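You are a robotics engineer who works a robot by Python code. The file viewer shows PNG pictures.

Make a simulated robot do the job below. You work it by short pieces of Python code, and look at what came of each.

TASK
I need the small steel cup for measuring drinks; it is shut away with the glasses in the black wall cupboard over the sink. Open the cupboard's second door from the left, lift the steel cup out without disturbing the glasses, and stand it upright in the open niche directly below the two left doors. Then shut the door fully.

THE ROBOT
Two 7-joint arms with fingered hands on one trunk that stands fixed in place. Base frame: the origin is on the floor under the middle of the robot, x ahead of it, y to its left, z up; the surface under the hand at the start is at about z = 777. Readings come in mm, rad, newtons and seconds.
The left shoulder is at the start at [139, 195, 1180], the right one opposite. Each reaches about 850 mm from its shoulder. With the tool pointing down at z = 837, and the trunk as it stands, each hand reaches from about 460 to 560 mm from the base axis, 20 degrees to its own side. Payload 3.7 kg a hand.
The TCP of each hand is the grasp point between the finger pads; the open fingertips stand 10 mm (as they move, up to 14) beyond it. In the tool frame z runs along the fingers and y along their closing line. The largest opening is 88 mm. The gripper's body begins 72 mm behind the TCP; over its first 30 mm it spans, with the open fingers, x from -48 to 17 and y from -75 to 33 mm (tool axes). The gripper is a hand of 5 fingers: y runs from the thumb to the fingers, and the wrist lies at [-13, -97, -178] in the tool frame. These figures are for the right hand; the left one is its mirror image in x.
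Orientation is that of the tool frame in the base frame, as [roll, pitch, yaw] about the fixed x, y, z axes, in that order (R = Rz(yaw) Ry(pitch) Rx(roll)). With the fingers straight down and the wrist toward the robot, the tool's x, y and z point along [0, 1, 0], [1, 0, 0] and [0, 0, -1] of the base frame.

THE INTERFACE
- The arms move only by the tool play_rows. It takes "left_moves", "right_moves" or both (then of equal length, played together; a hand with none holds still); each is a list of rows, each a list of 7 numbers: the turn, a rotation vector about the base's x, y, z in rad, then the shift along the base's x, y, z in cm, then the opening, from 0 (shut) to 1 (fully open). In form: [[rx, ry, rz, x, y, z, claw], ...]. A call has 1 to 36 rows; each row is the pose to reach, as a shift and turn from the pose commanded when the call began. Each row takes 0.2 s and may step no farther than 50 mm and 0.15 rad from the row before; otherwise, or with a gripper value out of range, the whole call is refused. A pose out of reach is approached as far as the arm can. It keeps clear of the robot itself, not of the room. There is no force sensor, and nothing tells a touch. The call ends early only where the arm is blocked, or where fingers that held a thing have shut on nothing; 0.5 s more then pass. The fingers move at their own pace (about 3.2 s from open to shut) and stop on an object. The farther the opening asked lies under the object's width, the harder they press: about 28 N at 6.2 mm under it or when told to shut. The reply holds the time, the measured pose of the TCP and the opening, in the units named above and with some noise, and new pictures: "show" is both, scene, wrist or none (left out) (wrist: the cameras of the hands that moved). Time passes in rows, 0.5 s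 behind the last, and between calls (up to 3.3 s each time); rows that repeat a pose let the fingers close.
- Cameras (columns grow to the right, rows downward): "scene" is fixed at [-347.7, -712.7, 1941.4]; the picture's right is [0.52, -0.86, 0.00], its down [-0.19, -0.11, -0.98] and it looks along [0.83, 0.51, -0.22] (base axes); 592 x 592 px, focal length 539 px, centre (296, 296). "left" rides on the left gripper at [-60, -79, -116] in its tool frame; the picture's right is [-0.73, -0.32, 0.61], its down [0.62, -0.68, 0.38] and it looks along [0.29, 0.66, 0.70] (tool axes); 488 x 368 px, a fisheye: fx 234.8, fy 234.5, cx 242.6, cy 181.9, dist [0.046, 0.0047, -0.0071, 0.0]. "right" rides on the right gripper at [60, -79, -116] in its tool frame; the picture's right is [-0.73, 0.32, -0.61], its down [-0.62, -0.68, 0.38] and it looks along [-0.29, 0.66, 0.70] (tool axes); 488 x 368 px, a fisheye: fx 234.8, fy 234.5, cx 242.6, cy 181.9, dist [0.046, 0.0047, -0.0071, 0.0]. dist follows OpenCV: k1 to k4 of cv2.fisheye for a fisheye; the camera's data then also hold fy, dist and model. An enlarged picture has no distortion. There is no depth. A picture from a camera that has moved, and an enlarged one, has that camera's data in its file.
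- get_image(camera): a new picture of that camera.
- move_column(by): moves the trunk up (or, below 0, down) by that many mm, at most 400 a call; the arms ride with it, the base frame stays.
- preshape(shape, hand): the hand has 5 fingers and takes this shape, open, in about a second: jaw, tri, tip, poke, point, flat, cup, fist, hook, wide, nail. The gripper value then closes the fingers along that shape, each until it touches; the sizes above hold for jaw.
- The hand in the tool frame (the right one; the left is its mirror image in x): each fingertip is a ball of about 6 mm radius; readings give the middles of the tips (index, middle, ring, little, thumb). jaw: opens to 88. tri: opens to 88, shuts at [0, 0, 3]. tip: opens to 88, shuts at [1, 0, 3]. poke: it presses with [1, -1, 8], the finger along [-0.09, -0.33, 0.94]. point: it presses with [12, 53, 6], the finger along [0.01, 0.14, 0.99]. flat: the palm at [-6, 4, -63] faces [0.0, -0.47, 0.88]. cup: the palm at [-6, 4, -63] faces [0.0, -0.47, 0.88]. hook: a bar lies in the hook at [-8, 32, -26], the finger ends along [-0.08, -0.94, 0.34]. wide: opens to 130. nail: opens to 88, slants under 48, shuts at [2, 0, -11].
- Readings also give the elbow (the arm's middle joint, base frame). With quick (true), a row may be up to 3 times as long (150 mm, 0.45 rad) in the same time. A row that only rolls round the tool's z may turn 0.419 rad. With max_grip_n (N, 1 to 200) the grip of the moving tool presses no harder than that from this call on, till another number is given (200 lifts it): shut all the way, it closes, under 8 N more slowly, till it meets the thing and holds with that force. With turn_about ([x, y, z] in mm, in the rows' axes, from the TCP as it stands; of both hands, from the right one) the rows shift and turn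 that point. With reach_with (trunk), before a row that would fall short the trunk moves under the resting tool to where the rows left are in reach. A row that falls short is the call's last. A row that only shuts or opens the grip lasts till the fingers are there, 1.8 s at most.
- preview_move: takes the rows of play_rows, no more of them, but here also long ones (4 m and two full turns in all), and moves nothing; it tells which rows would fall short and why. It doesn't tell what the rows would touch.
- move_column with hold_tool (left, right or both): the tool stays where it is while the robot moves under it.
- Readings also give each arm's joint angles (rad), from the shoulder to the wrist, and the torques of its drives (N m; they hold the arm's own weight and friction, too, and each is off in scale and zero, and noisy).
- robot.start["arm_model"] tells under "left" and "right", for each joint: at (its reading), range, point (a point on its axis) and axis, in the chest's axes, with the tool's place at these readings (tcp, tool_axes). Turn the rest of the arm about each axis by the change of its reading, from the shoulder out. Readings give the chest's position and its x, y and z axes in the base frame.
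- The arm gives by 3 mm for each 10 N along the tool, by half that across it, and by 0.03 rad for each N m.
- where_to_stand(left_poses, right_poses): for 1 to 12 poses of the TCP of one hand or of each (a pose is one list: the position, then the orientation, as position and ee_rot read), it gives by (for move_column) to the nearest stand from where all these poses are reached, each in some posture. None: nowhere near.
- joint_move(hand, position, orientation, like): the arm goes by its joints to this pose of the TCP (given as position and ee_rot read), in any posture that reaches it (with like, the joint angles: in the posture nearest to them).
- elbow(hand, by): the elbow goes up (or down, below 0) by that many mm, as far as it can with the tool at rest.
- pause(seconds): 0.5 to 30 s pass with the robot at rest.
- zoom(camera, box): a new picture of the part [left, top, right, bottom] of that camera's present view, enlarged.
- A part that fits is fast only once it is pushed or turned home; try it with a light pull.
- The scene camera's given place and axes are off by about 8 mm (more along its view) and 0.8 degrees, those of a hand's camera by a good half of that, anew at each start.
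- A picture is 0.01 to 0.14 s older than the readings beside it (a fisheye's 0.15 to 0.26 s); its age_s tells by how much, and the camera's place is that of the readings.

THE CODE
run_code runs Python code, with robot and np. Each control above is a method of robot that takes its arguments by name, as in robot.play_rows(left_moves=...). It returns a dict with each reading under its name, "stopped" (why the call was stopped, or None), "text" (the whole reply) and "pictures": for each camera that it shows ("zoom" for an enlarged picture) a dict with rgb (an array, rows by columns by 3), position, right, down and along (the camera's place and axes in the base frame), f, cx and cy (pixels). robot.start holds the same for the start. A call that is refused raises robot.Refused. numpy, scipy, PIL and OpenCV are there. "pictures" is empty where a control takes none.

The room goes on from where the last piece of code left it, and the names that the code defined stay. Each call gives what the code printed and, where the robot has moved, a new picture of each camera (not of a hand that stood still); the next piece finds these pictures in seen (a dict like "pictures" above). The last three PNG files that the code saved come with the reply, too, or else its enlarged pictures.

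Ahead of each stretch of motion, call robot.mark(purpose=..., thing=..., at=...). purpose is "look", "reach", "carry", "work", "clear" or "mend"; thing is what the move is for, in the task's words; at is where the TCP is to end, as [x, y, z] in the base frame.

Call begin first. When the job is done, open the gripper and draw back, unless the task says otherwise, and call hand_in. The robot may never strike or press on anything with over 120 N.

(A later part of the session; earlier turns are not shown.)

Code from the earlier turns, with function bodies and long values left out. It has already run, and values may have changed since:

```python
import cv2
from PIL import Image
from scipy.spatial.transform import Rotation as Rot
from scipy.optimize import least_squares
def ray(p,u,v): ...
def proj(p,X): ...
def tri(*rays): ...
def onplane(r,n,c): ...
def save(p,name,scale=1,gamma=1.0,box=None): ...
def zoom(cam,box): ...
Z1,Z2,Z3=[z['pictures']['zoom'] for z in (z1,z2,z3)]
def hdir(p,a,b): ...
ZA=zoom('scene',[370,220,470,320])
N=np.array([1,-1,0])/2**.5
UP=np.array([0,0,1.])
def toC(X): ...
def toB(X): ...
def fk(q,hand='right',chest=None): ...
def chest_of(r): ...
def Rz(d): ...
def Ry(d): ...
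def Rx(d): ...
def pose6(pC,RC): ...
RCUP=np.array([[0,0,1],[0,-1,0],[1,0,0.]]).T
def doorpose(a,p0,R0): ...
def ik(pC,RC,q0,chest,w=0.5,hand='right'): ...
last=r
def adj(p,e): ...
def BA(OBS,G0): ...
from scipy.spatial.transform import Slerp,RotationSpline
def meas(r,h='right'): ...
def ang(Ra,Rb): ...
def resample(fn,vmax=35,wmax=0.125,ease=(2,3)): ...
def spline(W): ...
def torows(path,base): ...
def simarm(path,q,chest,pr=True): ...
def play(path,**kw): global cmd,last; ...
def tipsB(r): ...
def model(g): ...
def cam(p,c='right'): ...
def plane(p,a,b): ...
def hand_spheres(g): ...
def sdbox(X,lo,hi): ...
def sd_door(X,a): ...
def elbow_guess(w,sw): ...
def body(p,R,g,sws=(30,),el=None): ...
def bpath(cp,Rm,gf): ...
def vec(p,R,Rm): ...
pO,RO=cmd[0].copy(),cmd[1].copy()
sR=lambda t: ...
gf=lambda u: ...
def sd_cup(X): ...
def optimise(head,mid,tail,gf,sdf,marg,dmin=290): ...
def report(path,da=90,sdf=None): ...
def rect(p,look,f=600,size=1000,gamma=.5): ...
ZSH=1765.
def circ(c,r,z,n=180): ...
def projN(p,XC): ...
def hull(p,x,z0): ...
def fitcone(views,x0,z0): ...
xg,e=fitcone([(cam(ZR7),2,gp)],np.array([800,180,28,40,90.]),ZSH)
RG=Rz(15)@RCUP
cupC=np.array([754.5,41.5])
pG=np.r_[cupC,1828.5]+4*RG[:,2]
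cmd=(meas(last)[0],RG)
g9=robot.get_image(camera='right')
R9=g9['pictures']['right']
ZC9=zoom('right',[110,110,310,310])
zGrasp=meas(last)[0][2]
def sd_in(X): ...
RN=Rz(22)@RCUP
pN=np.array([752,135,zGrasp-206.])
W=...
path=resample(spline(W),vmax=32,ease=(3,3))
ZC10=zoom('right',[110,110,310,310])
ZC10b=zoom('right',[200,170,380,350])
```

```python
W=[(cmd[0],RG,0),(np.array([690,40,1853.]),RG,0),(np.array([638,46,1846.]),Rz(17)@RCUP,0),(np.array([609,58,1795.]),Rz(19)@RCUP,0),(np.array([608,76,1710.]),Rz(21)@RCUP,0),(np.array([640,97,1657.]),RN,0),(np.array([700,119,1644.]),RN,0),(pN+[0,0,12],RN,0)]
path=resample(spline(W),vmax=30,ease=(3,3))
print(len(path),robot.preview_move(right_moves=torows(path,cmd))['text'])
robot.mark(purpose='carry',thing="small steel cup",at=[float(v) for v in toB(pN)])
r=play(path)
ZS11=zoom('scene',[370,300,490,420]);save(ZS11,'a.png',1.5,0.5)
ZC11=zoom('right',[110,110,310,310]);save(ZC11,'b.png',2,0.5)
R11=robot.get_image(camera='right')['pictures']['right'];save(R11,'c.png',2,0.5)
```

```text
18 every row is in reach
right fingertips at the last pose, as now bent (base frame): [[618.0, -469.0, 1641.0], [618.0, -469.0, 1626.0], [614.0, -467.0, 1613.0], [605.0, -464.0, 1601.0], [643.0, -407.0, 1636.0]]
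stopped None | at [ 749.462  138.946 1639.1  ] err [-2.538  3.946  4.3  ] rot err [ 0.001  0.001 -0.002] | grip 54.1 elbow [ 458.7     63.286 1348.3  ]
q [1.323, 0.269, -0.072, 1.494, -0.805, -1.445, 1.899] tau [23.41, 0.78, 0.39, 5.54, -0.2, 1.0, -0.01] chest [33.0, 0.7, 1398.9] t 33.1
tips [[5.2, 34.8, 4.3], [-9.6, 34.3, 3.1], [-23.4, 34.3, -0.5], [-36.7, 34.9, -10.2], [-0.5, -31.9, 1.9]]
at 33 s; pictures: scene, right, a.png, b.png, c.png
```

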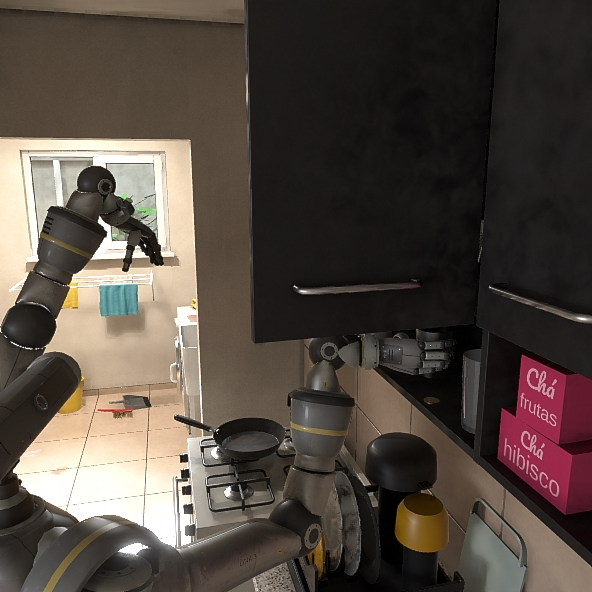

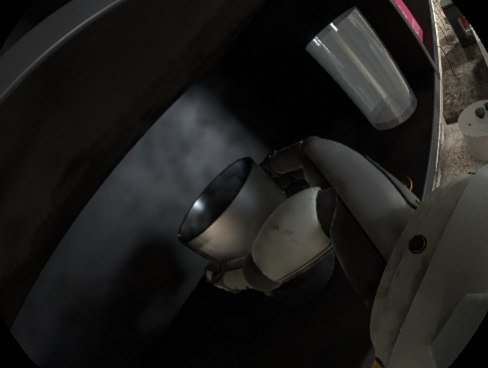

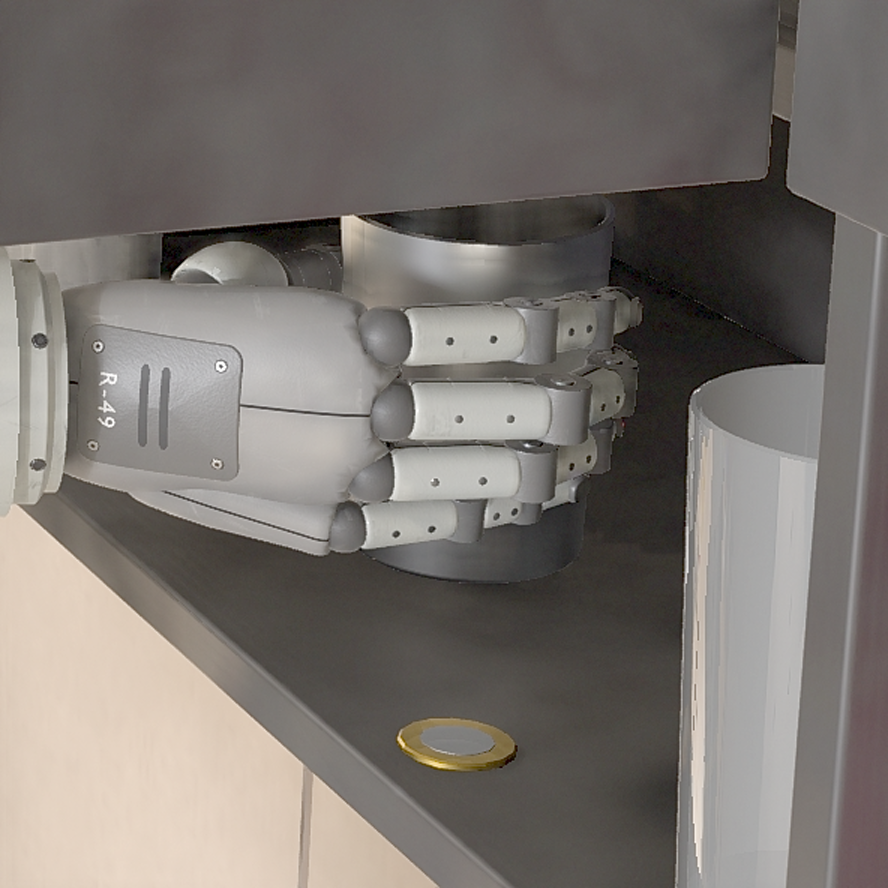

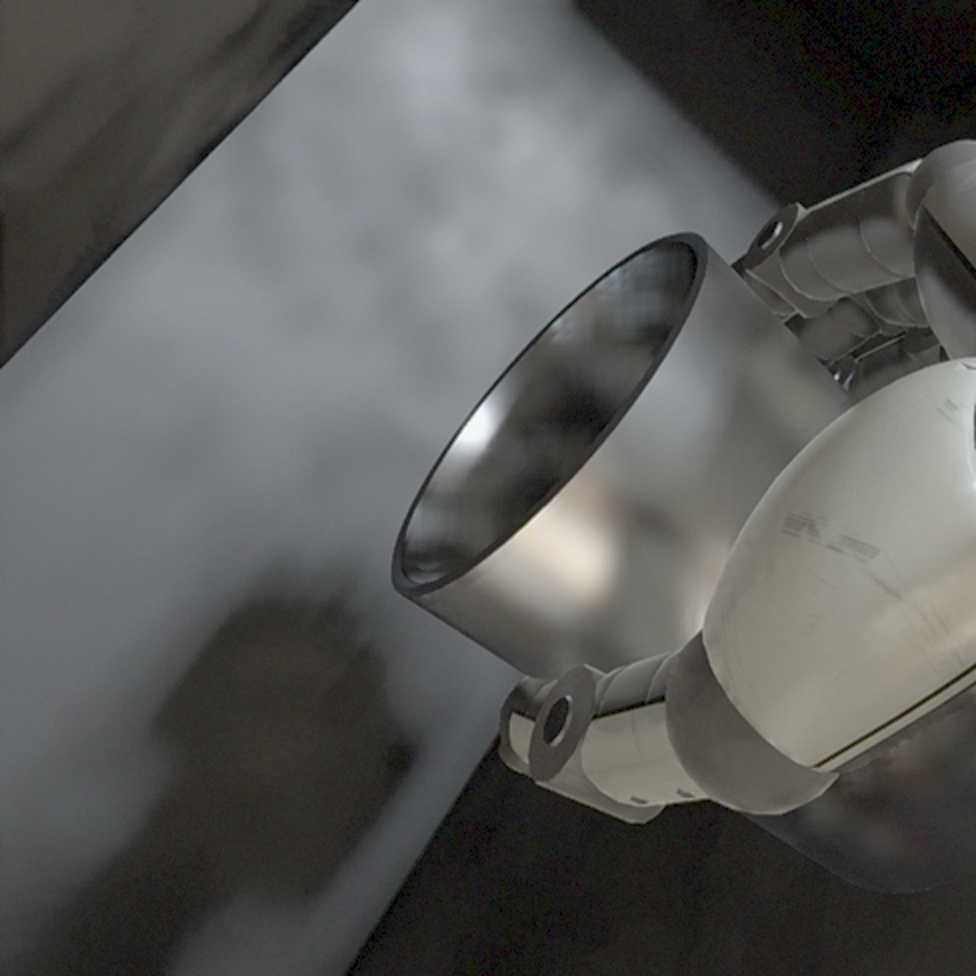

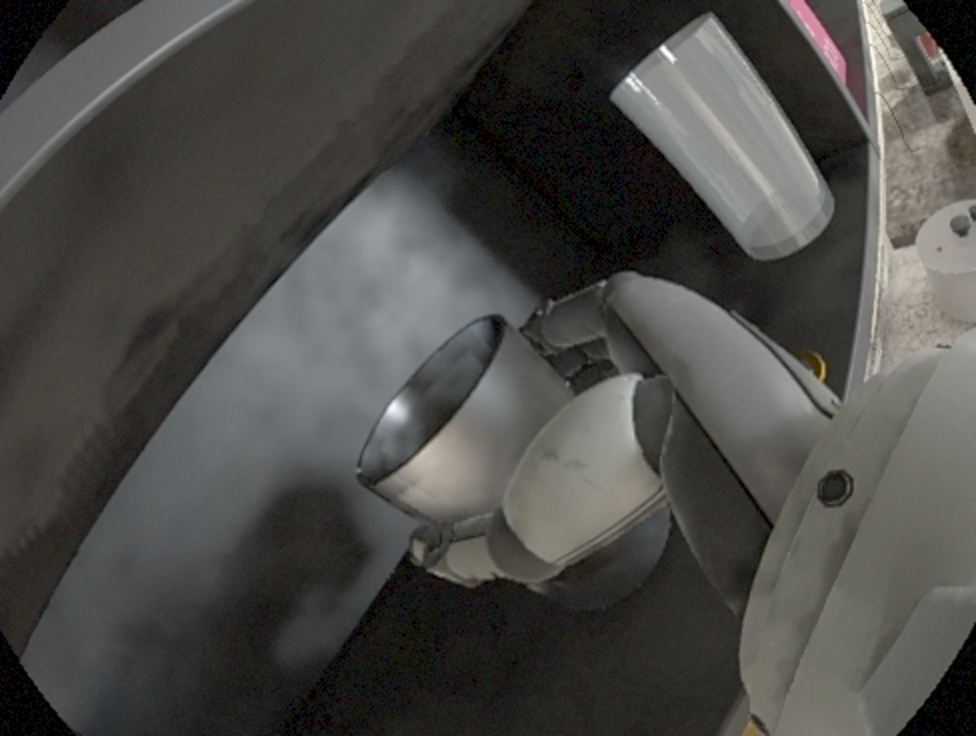

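```python
c=cam(R11)
print('front edge',[toC(onplane(ray(c,u/2,v/2),N,675.4)) for u,v in [(868,145),(861,300),(845,392)]])
print('back edge',[toC(onplane(ray(cam(ZC11),u/2,v/2),N,938)) for u,v in [(345,975),(497,738)]])
print('shelf underside',[toC(onplane(ray(c,u/2,v/2),N,675.4)) for u,v in [(0,208),(248,2)]])
cs=cam(ZS11,'scene')
ps=[(612,215),(585,530),(560,570),(490,584),(430,578),(375,558),(342,230)]
def f(x):
    h=hull(cs,[x[0]-100+746,x[1]-100+137,29.4,33.5,90.5],x[2]-100+1574)
    return np.r_[[cv2.pointPolygonTest(h,(u/1.5,v/1.5),True) for u,v in ps],(x[1]-100)/1.5]
rr=least_squares(f,[100.,100,100],diff_step=1e-3);print(rr.x-100+[746,137,1574],rr.fun)
```

```text
front edge [array([ 675.4  , -102.757, 1566.958]), array([ 675.4  ,   15.619, 1563.349]), array([ 675.4  ,   60.734, 1563.507])]
back edge [array([ 938.   ,  270.393, 1562.613]), array([ 938.   ,  190.217, 1562.733])]
shelf underside [array([ 675.4  ,  169.66 , 1751.674]), array([ 675.4  ,  115.503, 1751.43 ])]
[ 744.347  137.476 1574.885] [ 3.338 -2.069  0.266 -1.552 -0.791  2.164  0.655  0.317]
at 33 s; pictures: none, as the robot has not moved
```

```python
cmd=(meas(last)[0],RN);pa=cmd[0].copy()
robot.mark(purpose='carry',thing="small steel cup",at=[float(v) for v in toB(pa-[0,0,17])])
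r=play([(pa-[0,0,d],RN,0) for d in (4,9,13,15.5,17)])
ZS12=zoom('scene',[370,300,490,420]);save(ZS12,'a.png',1.5,0.5)
ZC12=zoom('right',[110,110,310,310]);save(ZC12,'b.png',2,0.5)
```

```text
stopped None | at [ 750.17  135.27 1622.6 ] err [ 0.707 -3.677  0.5  ] rot err [-0.002 -0.004  0.001] | grip 53.8 elbow [ 457.993   59.892 1328.3  ]
q [1.269, 0.274, -0.061, 1.538, -0.805, -1.435, 1.906] tau [18.55, 1.57, 1.33, 2.78, -0.04, -0.91, -0.04] chest [32.6, 0.7, 1398.9] t 34.3
tips [[5.8, 34.0, 3.7], [-9.6, 34.3, 3.1], [-21.8, 35.2, -0.1], [-34.6, 35.0, -11.7], [1.1, -32.0, 1.8]]
at 34 s; pictures: scene, right, a.png, b.png
```

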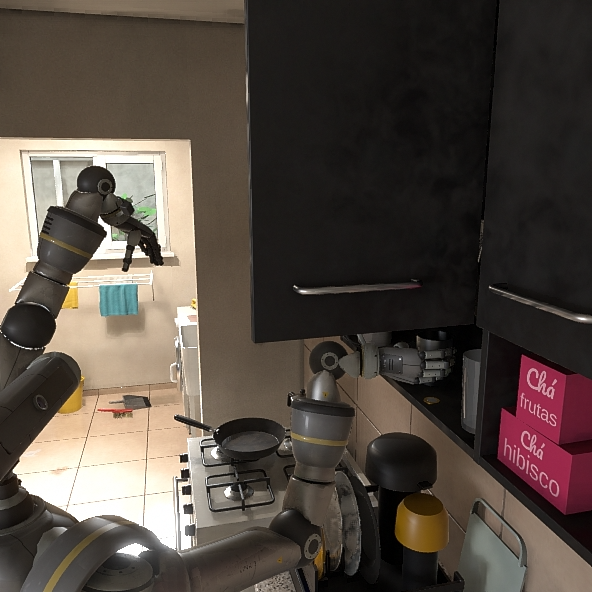

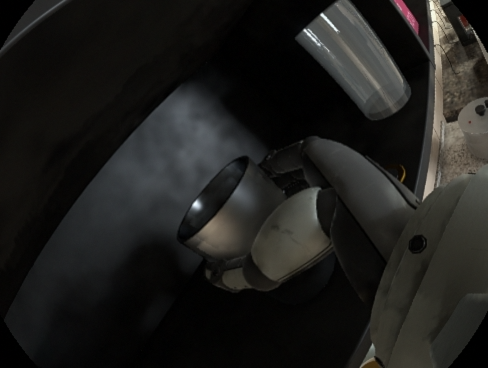

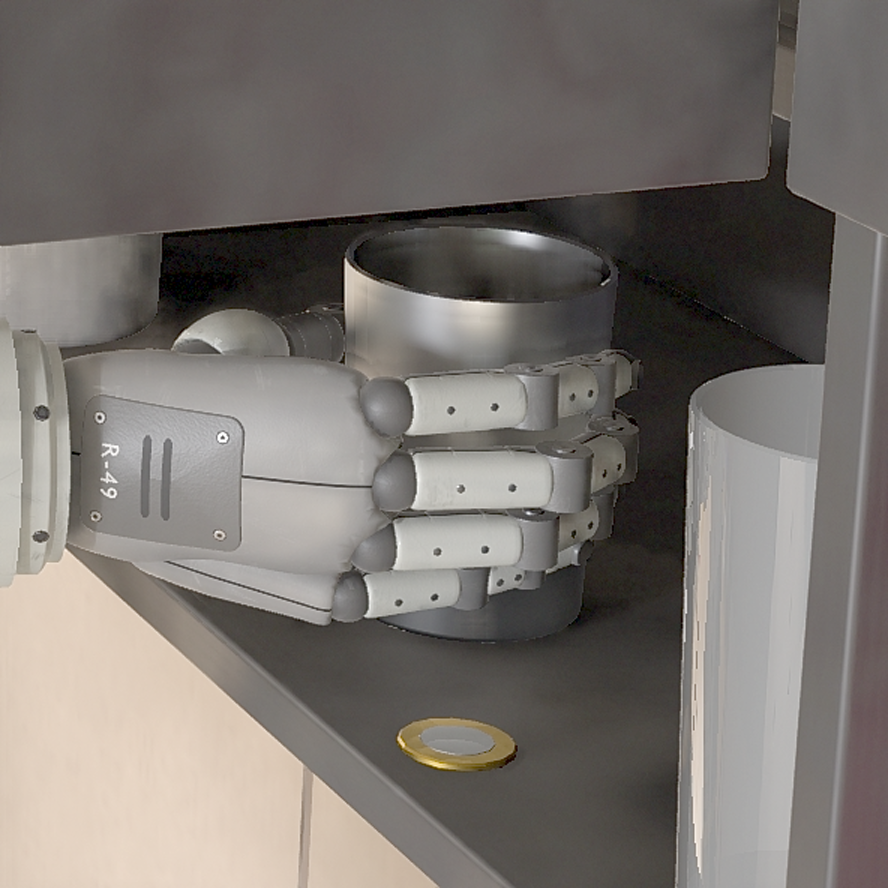

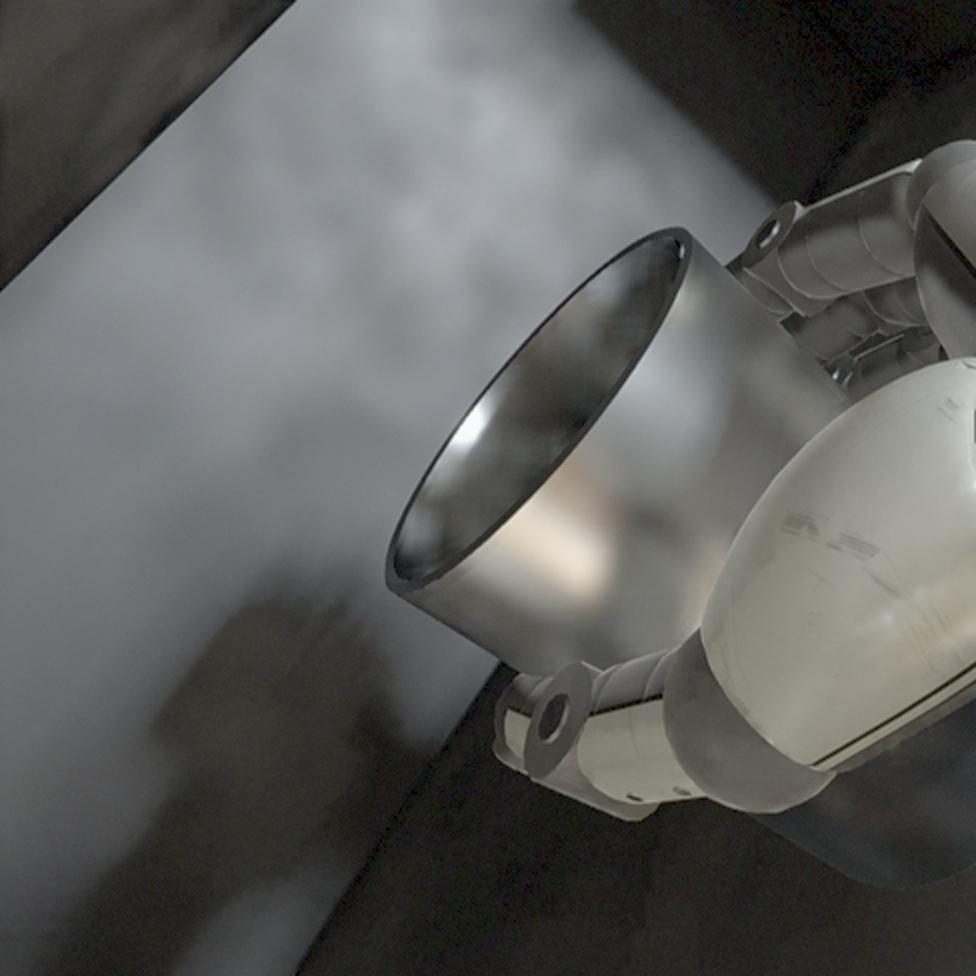

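```python
pa=cmd[0].copy()
pb=pa-85*RN[:,2]+[0,0,8]
robot.mark(purpose='clear',thing="small steel cup",at=[float(v) for v in toB(pb)])
path=[(pa,RN,1)]+resample(spline([(pa,RN,1),(pb,RN,1)]),vmax=24,ease=(2,1))
r=play(path)
ZS13=zoom('scene',[370,300,490,420]);save(ZS13,'a.png',1.5,0.5)
R13=robot.get_image(camera='right')['pictures']['right'];save(R13,'c.png',2,0.5)
```

```text
stopped None | at [ 673.236  104.581 1622.9  ] err [ 2.585 -2.524 -7.2  ] rot err [ 0.     0.003 -0.003] | grip 87.8 elbow [ 453.68    61.801 1309.7  ]
q [1.21, 0.258, -0.068, 1.857, -0.819, -1.639, 1.731] tau [21.83, 1.33, 1.18, 3.02, -0.1, 0.88, 0.0] chest [32.7, 0.4, 1399.0] t 37.7
tips [[5.0, 48.8, 2.2], [-9.0, 50.2, 3.7], [-22.9, 50.8, 0.6], [-35.9, 47.6, -16.8], [-0.2, -50.0, 0.7]]
at 38 s; pictures: scene, right, a.png, c.png
```

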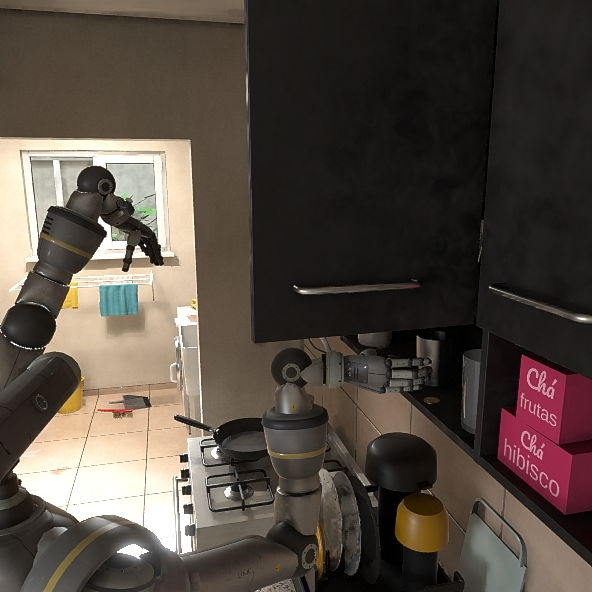

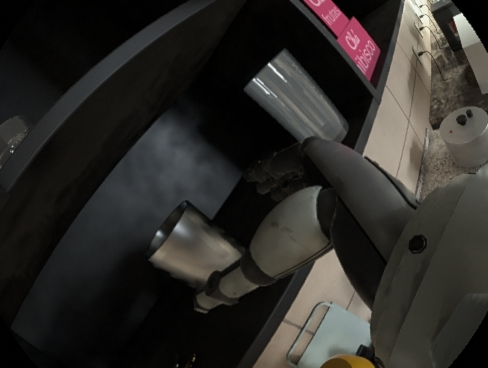

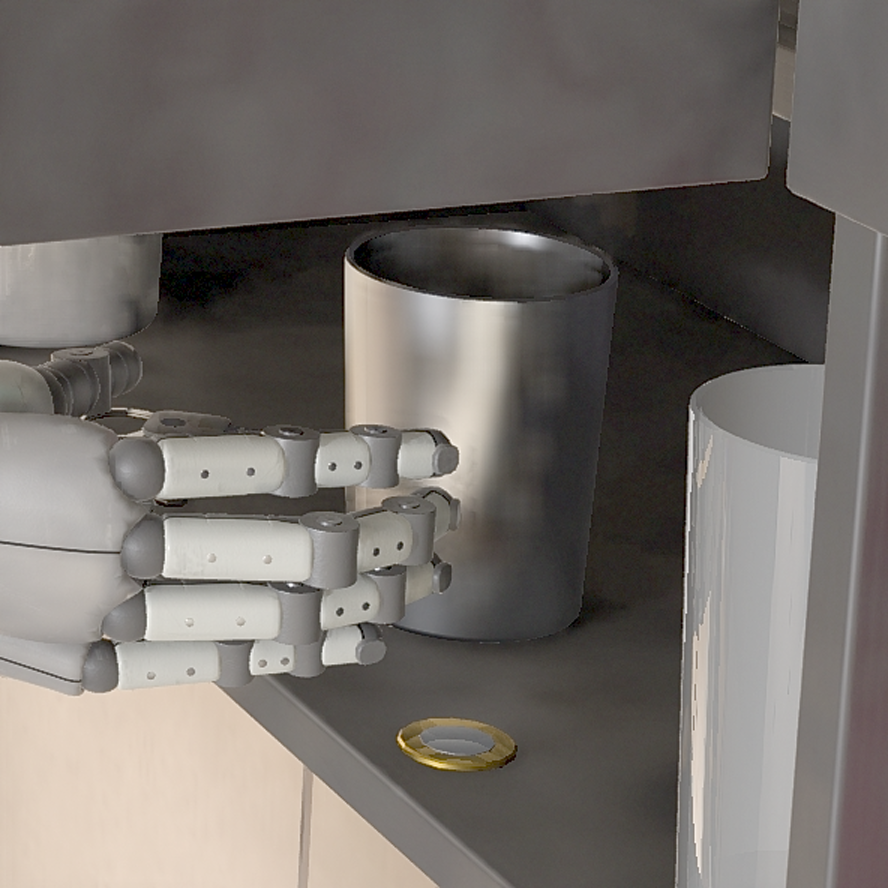

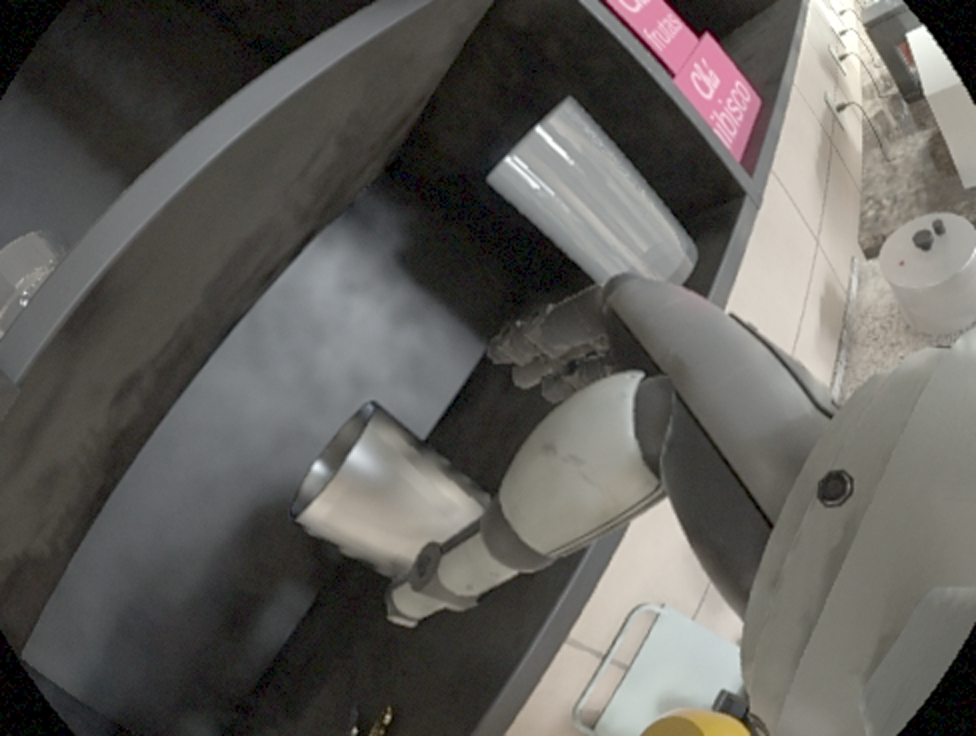

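```python
cmd=(cmd[0]+np.array([1.85,-3.8,-4.0]),cmd[1])
pH=np.array([475.,-146.9,1811])+3.5*RO[:,2]
pa=cmd[0].copy()
sl=Slerp([0,1],Rot.from_matrix([RN,RO]));sR=lambda t:sl(t).as_matrix()
def sd_all(X):return np.min([sd_door(X,90),sdbox(X,[657,-750,1745],[950,480,2201]),sdbox(X,[626,-345,1803],[660,-180,1817]),sdbox(X,[674,-750,1540],[950,10,1745]),sdbox(X,[674,-750,1543],[940,480,1559]),sdbox(X,[712,100,1559],[782,172,1652])],axis=0)
gf=lambda u:np.interp(u,[0,.1,.7,1],[1,1,.42,.42])
fnB=optimise([(pa,RN),(pa-30*RN[:,2]+[0,0,5],RN)],[([600,30,1645],sR(.2)),([565,-50,1655],sR(.45)),([535,-130,1675],sR(.68)),([505,-190,1720],sR(.86))],[(pH-70*RO[:,2]-5*UP,RO),(pH-38*RO[:,2],RO),(pH,RO)],gf,sd_all,lambda u:np.interp(u,[0,.1,.2,.7,.8,.92,1],[5,15,30,30,22,0,-30]))
path=resample(fnB,vmax=36,wmax=.13,ease=(2,4));report(path,sdf=sd_all)
# was the cupboard glass still in place after the lift?
im=(255*(ZC10['rgb']/255.)**.5).astype(np.uint8)
for nm,P_ in (('a.png',R9),('b.png',R13)):
    im=cv2.resize((255*(P_['rgb']/255.)**.5).astype(np.uint8),None,fx=2,fy=2)
    for X in circ(xg[:2],xg[3],ZSH+xg[4],40):cv2.circle(im,tuple(int(v) for v in 2*proj(cam(P_),toB(X))),2,(0,255,0),-1)
    Image.fromarray(im).save(nm)
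```

```text
[ 662.   98. 1628.] 1.0 clear 163.0 174.0 21.0 [ 1.21  0.26 -0.07  1.9  -0.81 -1.66  1.69] [ 455.   60. 1312.] [ 461.  120. 1615.]
[ 644.   83. 1633.] 1.0 clear 152.0 159.0 19.0 [ 1.2   0.28 -0.06  2.   -0.78 -1.69  1.62] [ 457.   54. 1309.] [ 443.  100. 1614.]
[ 622.   55. 1639.] 0.99 clear 132.0 132.0 16.0 [ 1.18  0.33 -0.01  2.14 -0.67 -1.71  1.51] [ 465.   37. 1305.] [ 421.   61. 1609.]
[ 605.   24. 1646.] 0.94 clear 105.0 105.0 29.0 [ 1.16  0.39  0.08  2.26 -0.51 -1.7   1.4 ] [ 473.   14. 1300.] [ 407.   14. 1602.]
[ 591.   -8. 1652.] 0.88 clear 79.0 79.0 38.0 [ 1.13  0.46  0.21  2.35 -0.29 -1.68  1.3 ] [ 480.  -11. 1297.] [ 399.  -36. 1594.]
[ 581.  -40. 1657.] 0.83 clear 59.0 59.0 45.0 [ 1.1   0.51  0.38  2.39 -0.04 -1.63  1.19] [ 485.  -35. 1294.] [ 397.  -86. 1585.]
[ 573.  -69. 1663.] 0.78 clear 48.0 48.0 48.0 [ 1.09  0.56  0.54  2.4   0.2  -1.59  1.09] [ 489.  -55. 1293.] [ 400. -132. 1578.]
[ 564.  -95. 1669.] 0.73 clear 40.0 40.0 40.0 [ 1.09  0.6   0.69  2.37  0.44 -1.55  0.97] [ 492.  -71. 1296.] [ 404. -176. 1573.]
[ 554. -119. 1677.] 0.68 clear 31.0 31.0 31.0 [ 1.11  0.64  0.8   2.31  0.66 -1.53  0.85] [ 495.  -86. 1304.] [ 410. -215. 1571.]
[ 545. -140. 1687.] 0.63 clear 29.0 29.0 29.0 [ 1.15  0.69  0.88  2.24  0.85 -1.52  0.74] [ 499. -100. 1316.] [ 418. -251. 1573.]
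[ 534. -158. 1699.] 0.59 clear 34.0 34.0 34.0 [ 1.2   0.74  0.91  2.14  1.01 -1.52  0.64] [ 502. -116. 1332.] [ 427. -282. 1581.]
[ 524. -173. 1714.] 0.54 clear 42.0 42.0 42.0 [ 1.27  0.8   0.91  2.04  1.16 -1.52  0.55] [ 504. -131. 1351.] [ 436. -310. 1593.]
[ 513. -185. 1731.] 0.49 clear 44.0 44.0 44.0 [ 1.34  0.86  0.87  1.92  1.28 -1.52  0.46] [ 505. -148. 1371.] [ 446. -334. 1611.]
[ 503. -195. 1750.] 0.44 clear 37.0 37.0 37.0 [ 1.44  0.92  0.8   1.8   1.4  -1.53  0.36] [ 503. -164. 1393.] [ 457. -354. 1632.]
[ 492. -202. 1770.] 0.42 clear 35.0 35.0 35.0 [ 1.55  0.97  0.7   1.67  1.52 -1.53  0.27] [ 499. -179. 1418.] [ 467. -370. 1658.]
[ 481. -204. 1792.] 0.42 clear 35.0 35.0 35.0 [ 1.71  1.    0.56  1.53  1.61 -1.55  0.17] [ 494. -189. 1446.] [ 477. -379. 1689.]
[ 475. -186. 1808.] 0.42 clear 21.0 21.0 21.0 [ 1.79  0.97  0.46  1.49  1.64 -1.55  0.12] [ 493. -182. 1461.] [ 483. -364. 1711.]
[ 475. -165. 1811.] 0.42 clear 9.0 9.0 9.0 [ 1.76  0.94  0.46  1.53  1.62 -1.52  0.13] [ 496. -169. 1459.] [ 484. -343. 1714.]
[ 475. -151. 1811.] 0.42 clear 9.0 9.0 9.0 [ 1.74  0.91  0.46  1.56  1.6  -1.5   0.13] [ 499. -160. 1456.] [ 484. -329. 1714.]
[ 475. -143. 1811.] 0.42 clear 5.0 5.0 5.0 [ 1.72  0.9   0.46  1.58  1.6  -1.49  0.14] [ 500. -156. 1454.] [ 485. -321. 1714.]
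20 every row is in reach
right fingertips at the last pose, as now bent (base frame): [[233.0, -432.0, 1861.0], [245.0, -440.0, 1862.0], [251.0, -453.0, 1863.0], [249.0, -474.0, 1860.0], [236.0, -436.0, 1762.0]]
at 38 s; pictures: scene, a.png, b.png
```

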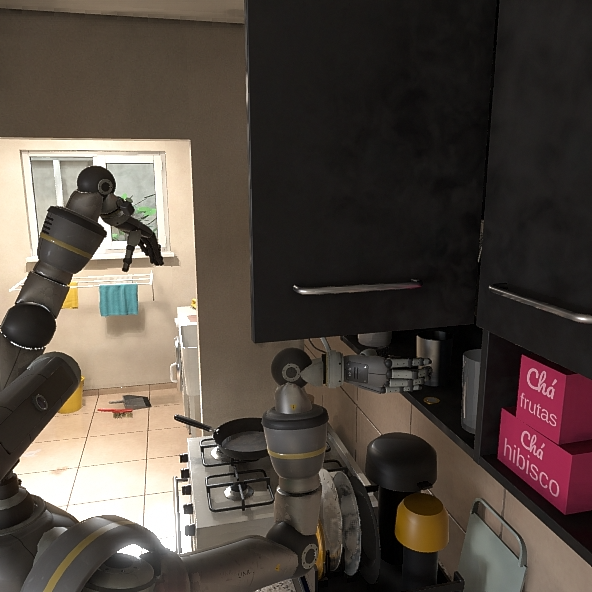

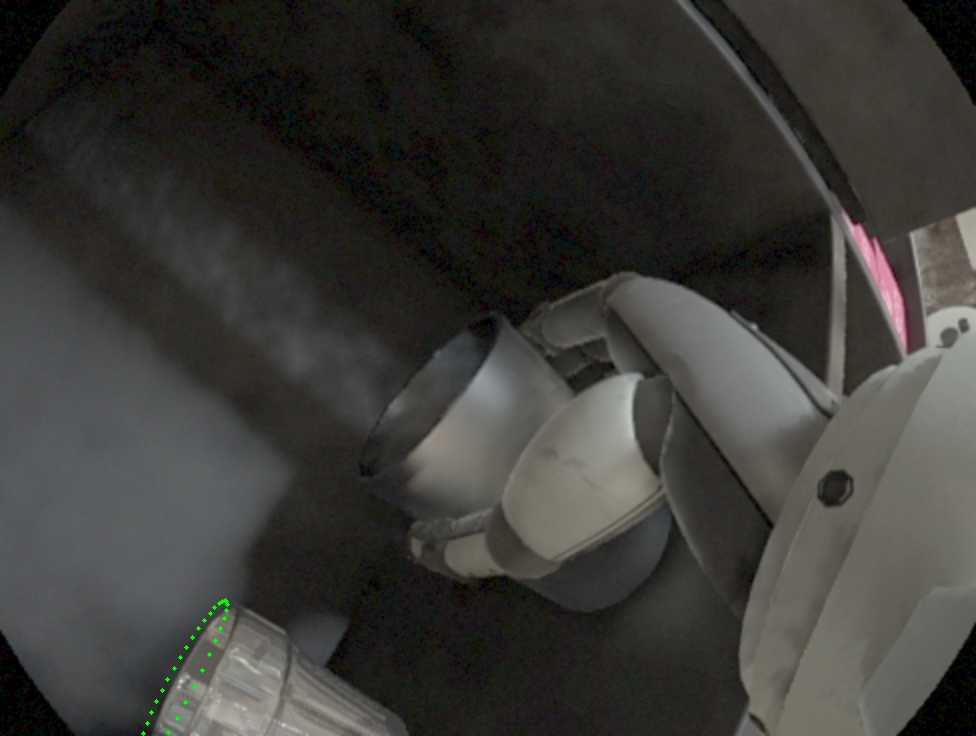

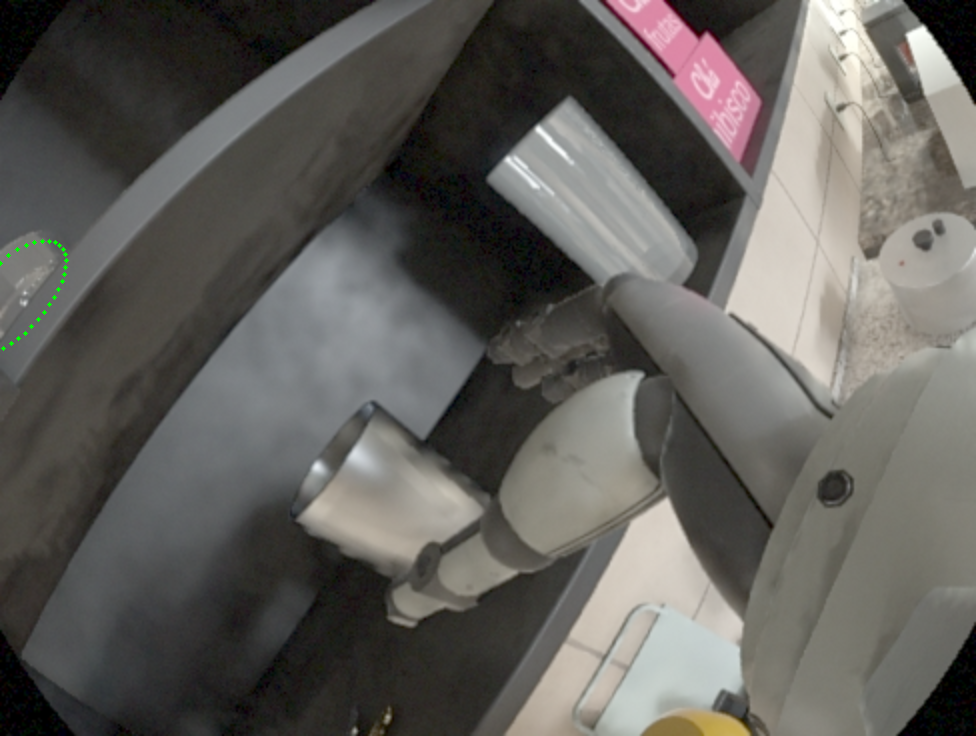

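```python
gf=lambda u:np.interp(u,[0,.05,.65,1],[1,1,.45,.45])
fnB=optimise([(pa,RN),(pa-38*RN[:,2]+[0,0,6],RN)],[([595,30,1645],sR(.2)),([565,-50,1655],sR(.45)),([535,-130,1675],sR(.68)),([505,-190,1720],sR(.86))],[(pH-72*RO[:,2]-3*UP,RO),(pH-40*RO[:,2],RO),(pH,RO)],gf,sd_all,lambda u:np.interp(u,[0,.06,.12,.7,.8,.92,1],[5,20,32,32,22,0,-30]))
path=resample(fnB,vmax=36,wmax=.13,ease=(2,4))
print([round(float((sd_all(X)-r_).min())) for X,r_ in (body(*w,sws=(10,55)) for w in path)])
path[-1]=(pH,RO,.3);path.append((pH,RO,0))
pv=robot.preview_move(right_moves=torows(path,cmd));print(pv['text']);assert 'every row is in reach' in pv['text']
robot.mark(purpose='reach',thing="handle of the cupboard's second door",at=[float(v) for v in toB(pH)])
r=play(path)
ZS14=zoom('scene',[280,230,440,370]);save(ZS14,'a.png',1.5,0.6)
ZR14=zoom('right',[130,130,290,290]);save(ZR14,'b.png',2,0.6)
```

```text
[21, 24, 26, 43, 55, 62, 48, 41, 36, 31, 33, 39, 48, 44, 38, 37, 36, 22, 10, 10, 5]
every row is in reach
right fingertips at the last pose, as now bent (base frame): [[233.0, -432.0, 1861.0], [245.0, -440.0, 1862.0], [251.0, -453.0, 1863.0], [249.0, -474.0, 1860.0], [236.0, -436.0, 1762.0]]
stopped None | at [ 474.115 -142.765 1812.9  ] err [-0.946  0.636  1.9  ] rot err [-0.002 -0.002 -0.003] | grip 0.1 elbow [ 499.5   -134.209 1470.3  ]
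q [1.794, 0.815, 0.499, 1.576, 1.501, -1.587, 0.134] tau [9.15, -3.73, -3.77, -0.47, -0.05, 0.43, 0.06] chest [32.7, 0.6, 1398.8] t 44.2
tips [[7.1, 0.1, 3.2], [-8.6, 0.2, 1.5], [-23.5, -1.1, 0.9], [-36.3, 5.5, -10.3], [0.0, -4.7, -0.8]]
at 44 s; pictures: scene, right, a.png, b.png
```

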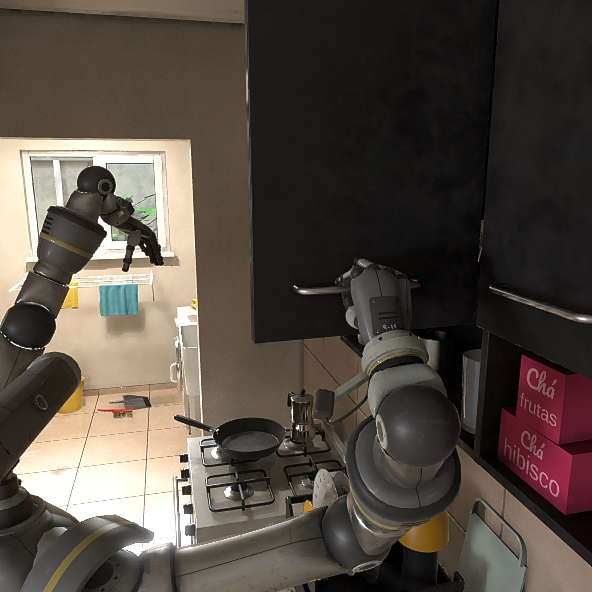

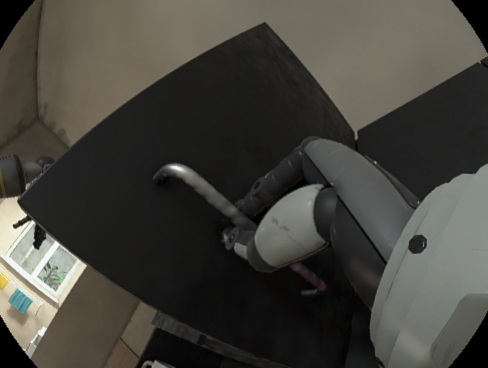

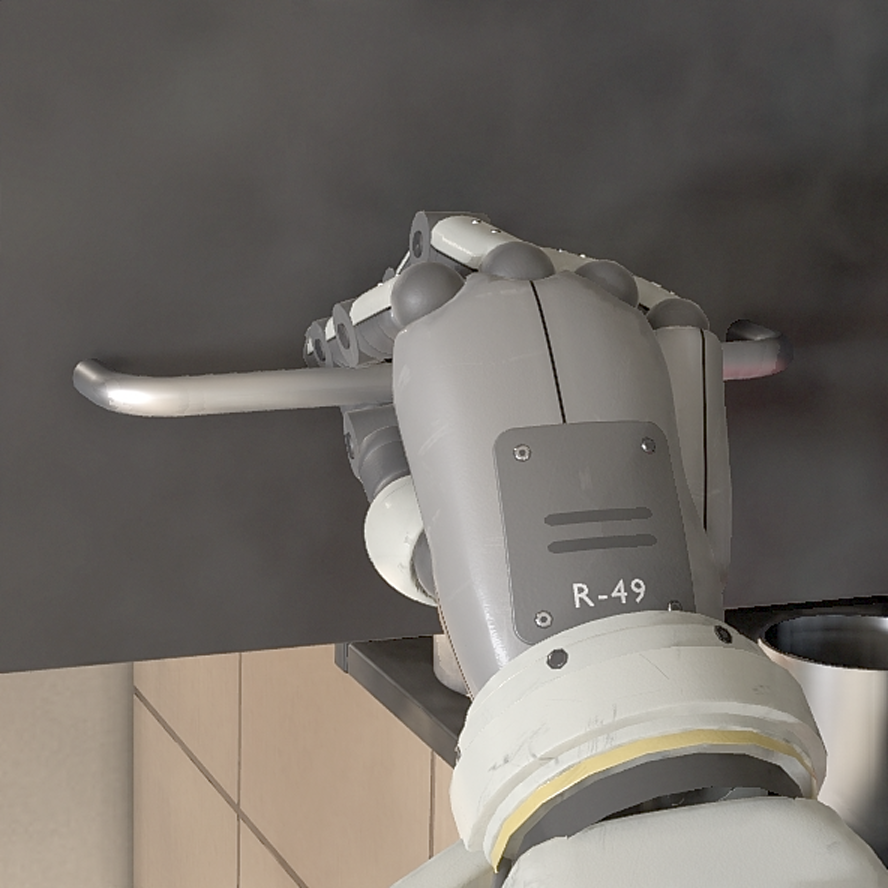

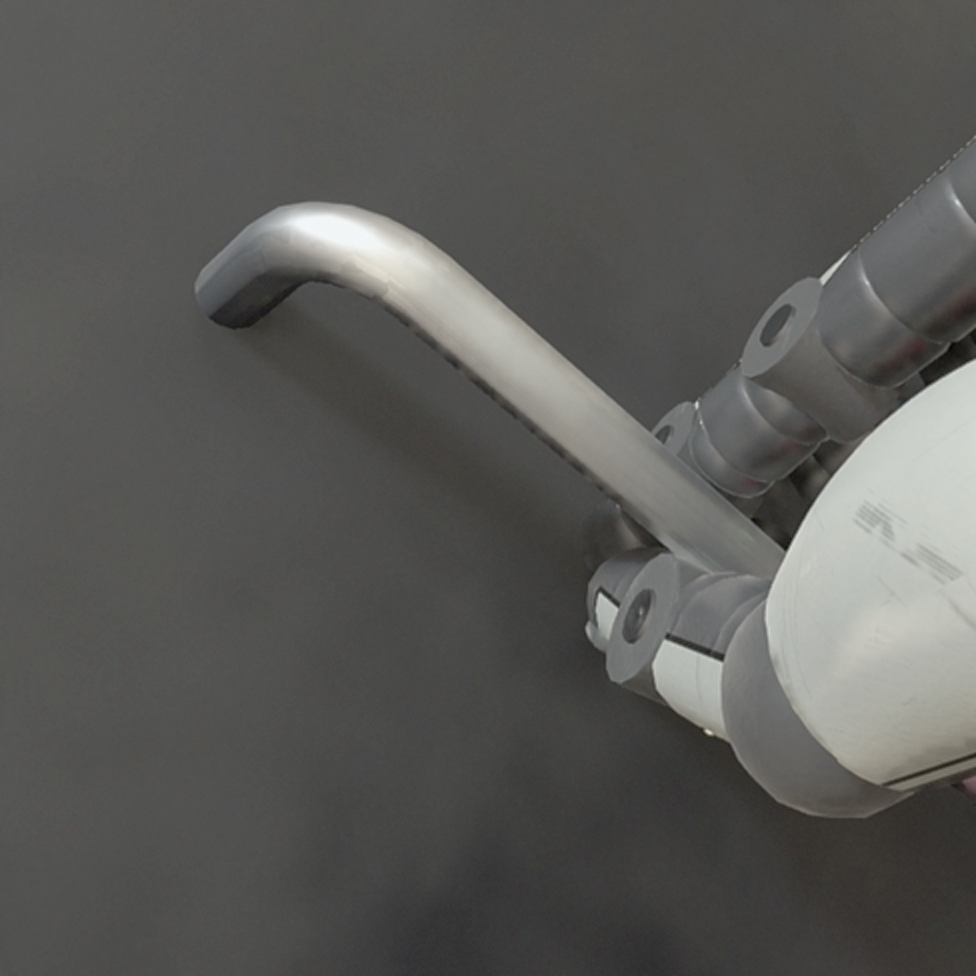

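```python
hinge=np.array([661.5,-127,0.])
def closefn(t):
    p,R=doorpose(-89*t,pH,RO);return p+R[:,2]*2*t+np.array([0,1.2,-.5])*t,R,0
path=resample(closefn,wmax=.1,ease=(2,5))
pE=path[-1][0].copy();pE[0]=649.5
path.append((pE,path[-1][1],0))
sim=simarm(path,last['right_joint angles'],chest_of(last),pr=False)
for (p,R,g),(q,P) in list(zip(path,sim))[::3]+[(path[-1],sim[-1])]:print(p.round(1),q.round(2),P[3].round(0))
pv=robot.preview_move(right_moves=torows(path,cmd));print(len(path),pv['text']);assert 'every row is in reach' in pv['text']
robot.mark(purpose='work',thing="cupboard's second door from the left",at=[float(v) for v in toB(pE)])
r=play(path)
Z15=zoom('scene',[300,0,592,292]);save(np.hstack([Z3['rgb'],Z15['rgb']]),'a.png',1.2,0.6)
Z15b=zoom('scene',[370,220,470,320]);save(np.hstack([ZA['rgb'],Z15b['rgb']]),'b.png',1.2,0.6)
Z15c=zoom('right',[0,150,100,250]);save(Z15c,'c.png',2,0.5)
```

```text
[ 474.6 -137.5 1811. ] [ 1.78  0.81  0.5   1.61  1.48 -1.58  0.14] [ 500. -131. 1468.]
[ 478.   -90.2 1810.9] [ 1.69  0.8   0.42  1.81  1.27 -1.49  0.16] [ 504. -119. 1450.]
[ 495.6  -40.  1810.8] [ 1.61  0.78  0.28  1.97  0.96 -1.41  0.19] [ 507. -108. 1435.]
[ 526.6    3.2 1810.7] [ 1.57  0.76  0.1   2.04  0.6  -1.35  0.22] [ 508.  -93. 1426.]
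[ 568.4   36.1 1810.6] [ 1.55  0.71 -0.09  2.    0.22 -1.29  0.24] [ 507.  -72. 1421.]
[ 614.8   55.1 1810.6] [ 1.54  0.66 -0.23  1.87 -0.14 -1.21  0.26] [ 505.  -52. 1419.]
[ 640.9   60.  1810.5] [ 1.55  0.64 -0.29  1.78 -0.32 -1.17  0.29] [ 503.  -42. 1420.]
[ 649.5   60.3 1810.5] [ 1.55  0.64 -0.29  1.75 -0.34 -1.15  0.3 ] [ 503.  -42. 1420.]
21 every row is in reach
right fingertips at the last pose, as now bent (base frame): [[510.0, -413.0, 1811.0], [498.0, -424.0, 1811.0], [487.0, -433.0, 1810.0], [470.0, -435.0, 1816.0], [503.0, -416.0, 1806.0]]
stopped None | at [ 647.639   62.013 1811.3  ] err [-1.861  1.689  0.8  ] rot err [-0.002 -0.001  0.003] | grip 0.1 elbow [ 504.591  -39.881 1419.4  ]
q [1.553, 0.635, -0.295, 1.742, -0.332, -1.147, 0.302] tau [15.35, 0.06, 2.22, -0.6, 0.11, -0.15, 0.04] chest [31.8, 0.1, 1399.1] t 48.8
tips [[4.7, 1.3, 3.1], [-9.2, -1.1, 1.5], [-23.5, -1.1, 0.9], [-36.3, 5.5, -10.3], [-0.6, -3.0, 0.3]]
at 49 s; pictures: scene, right, a.png, b.png, c.png
```

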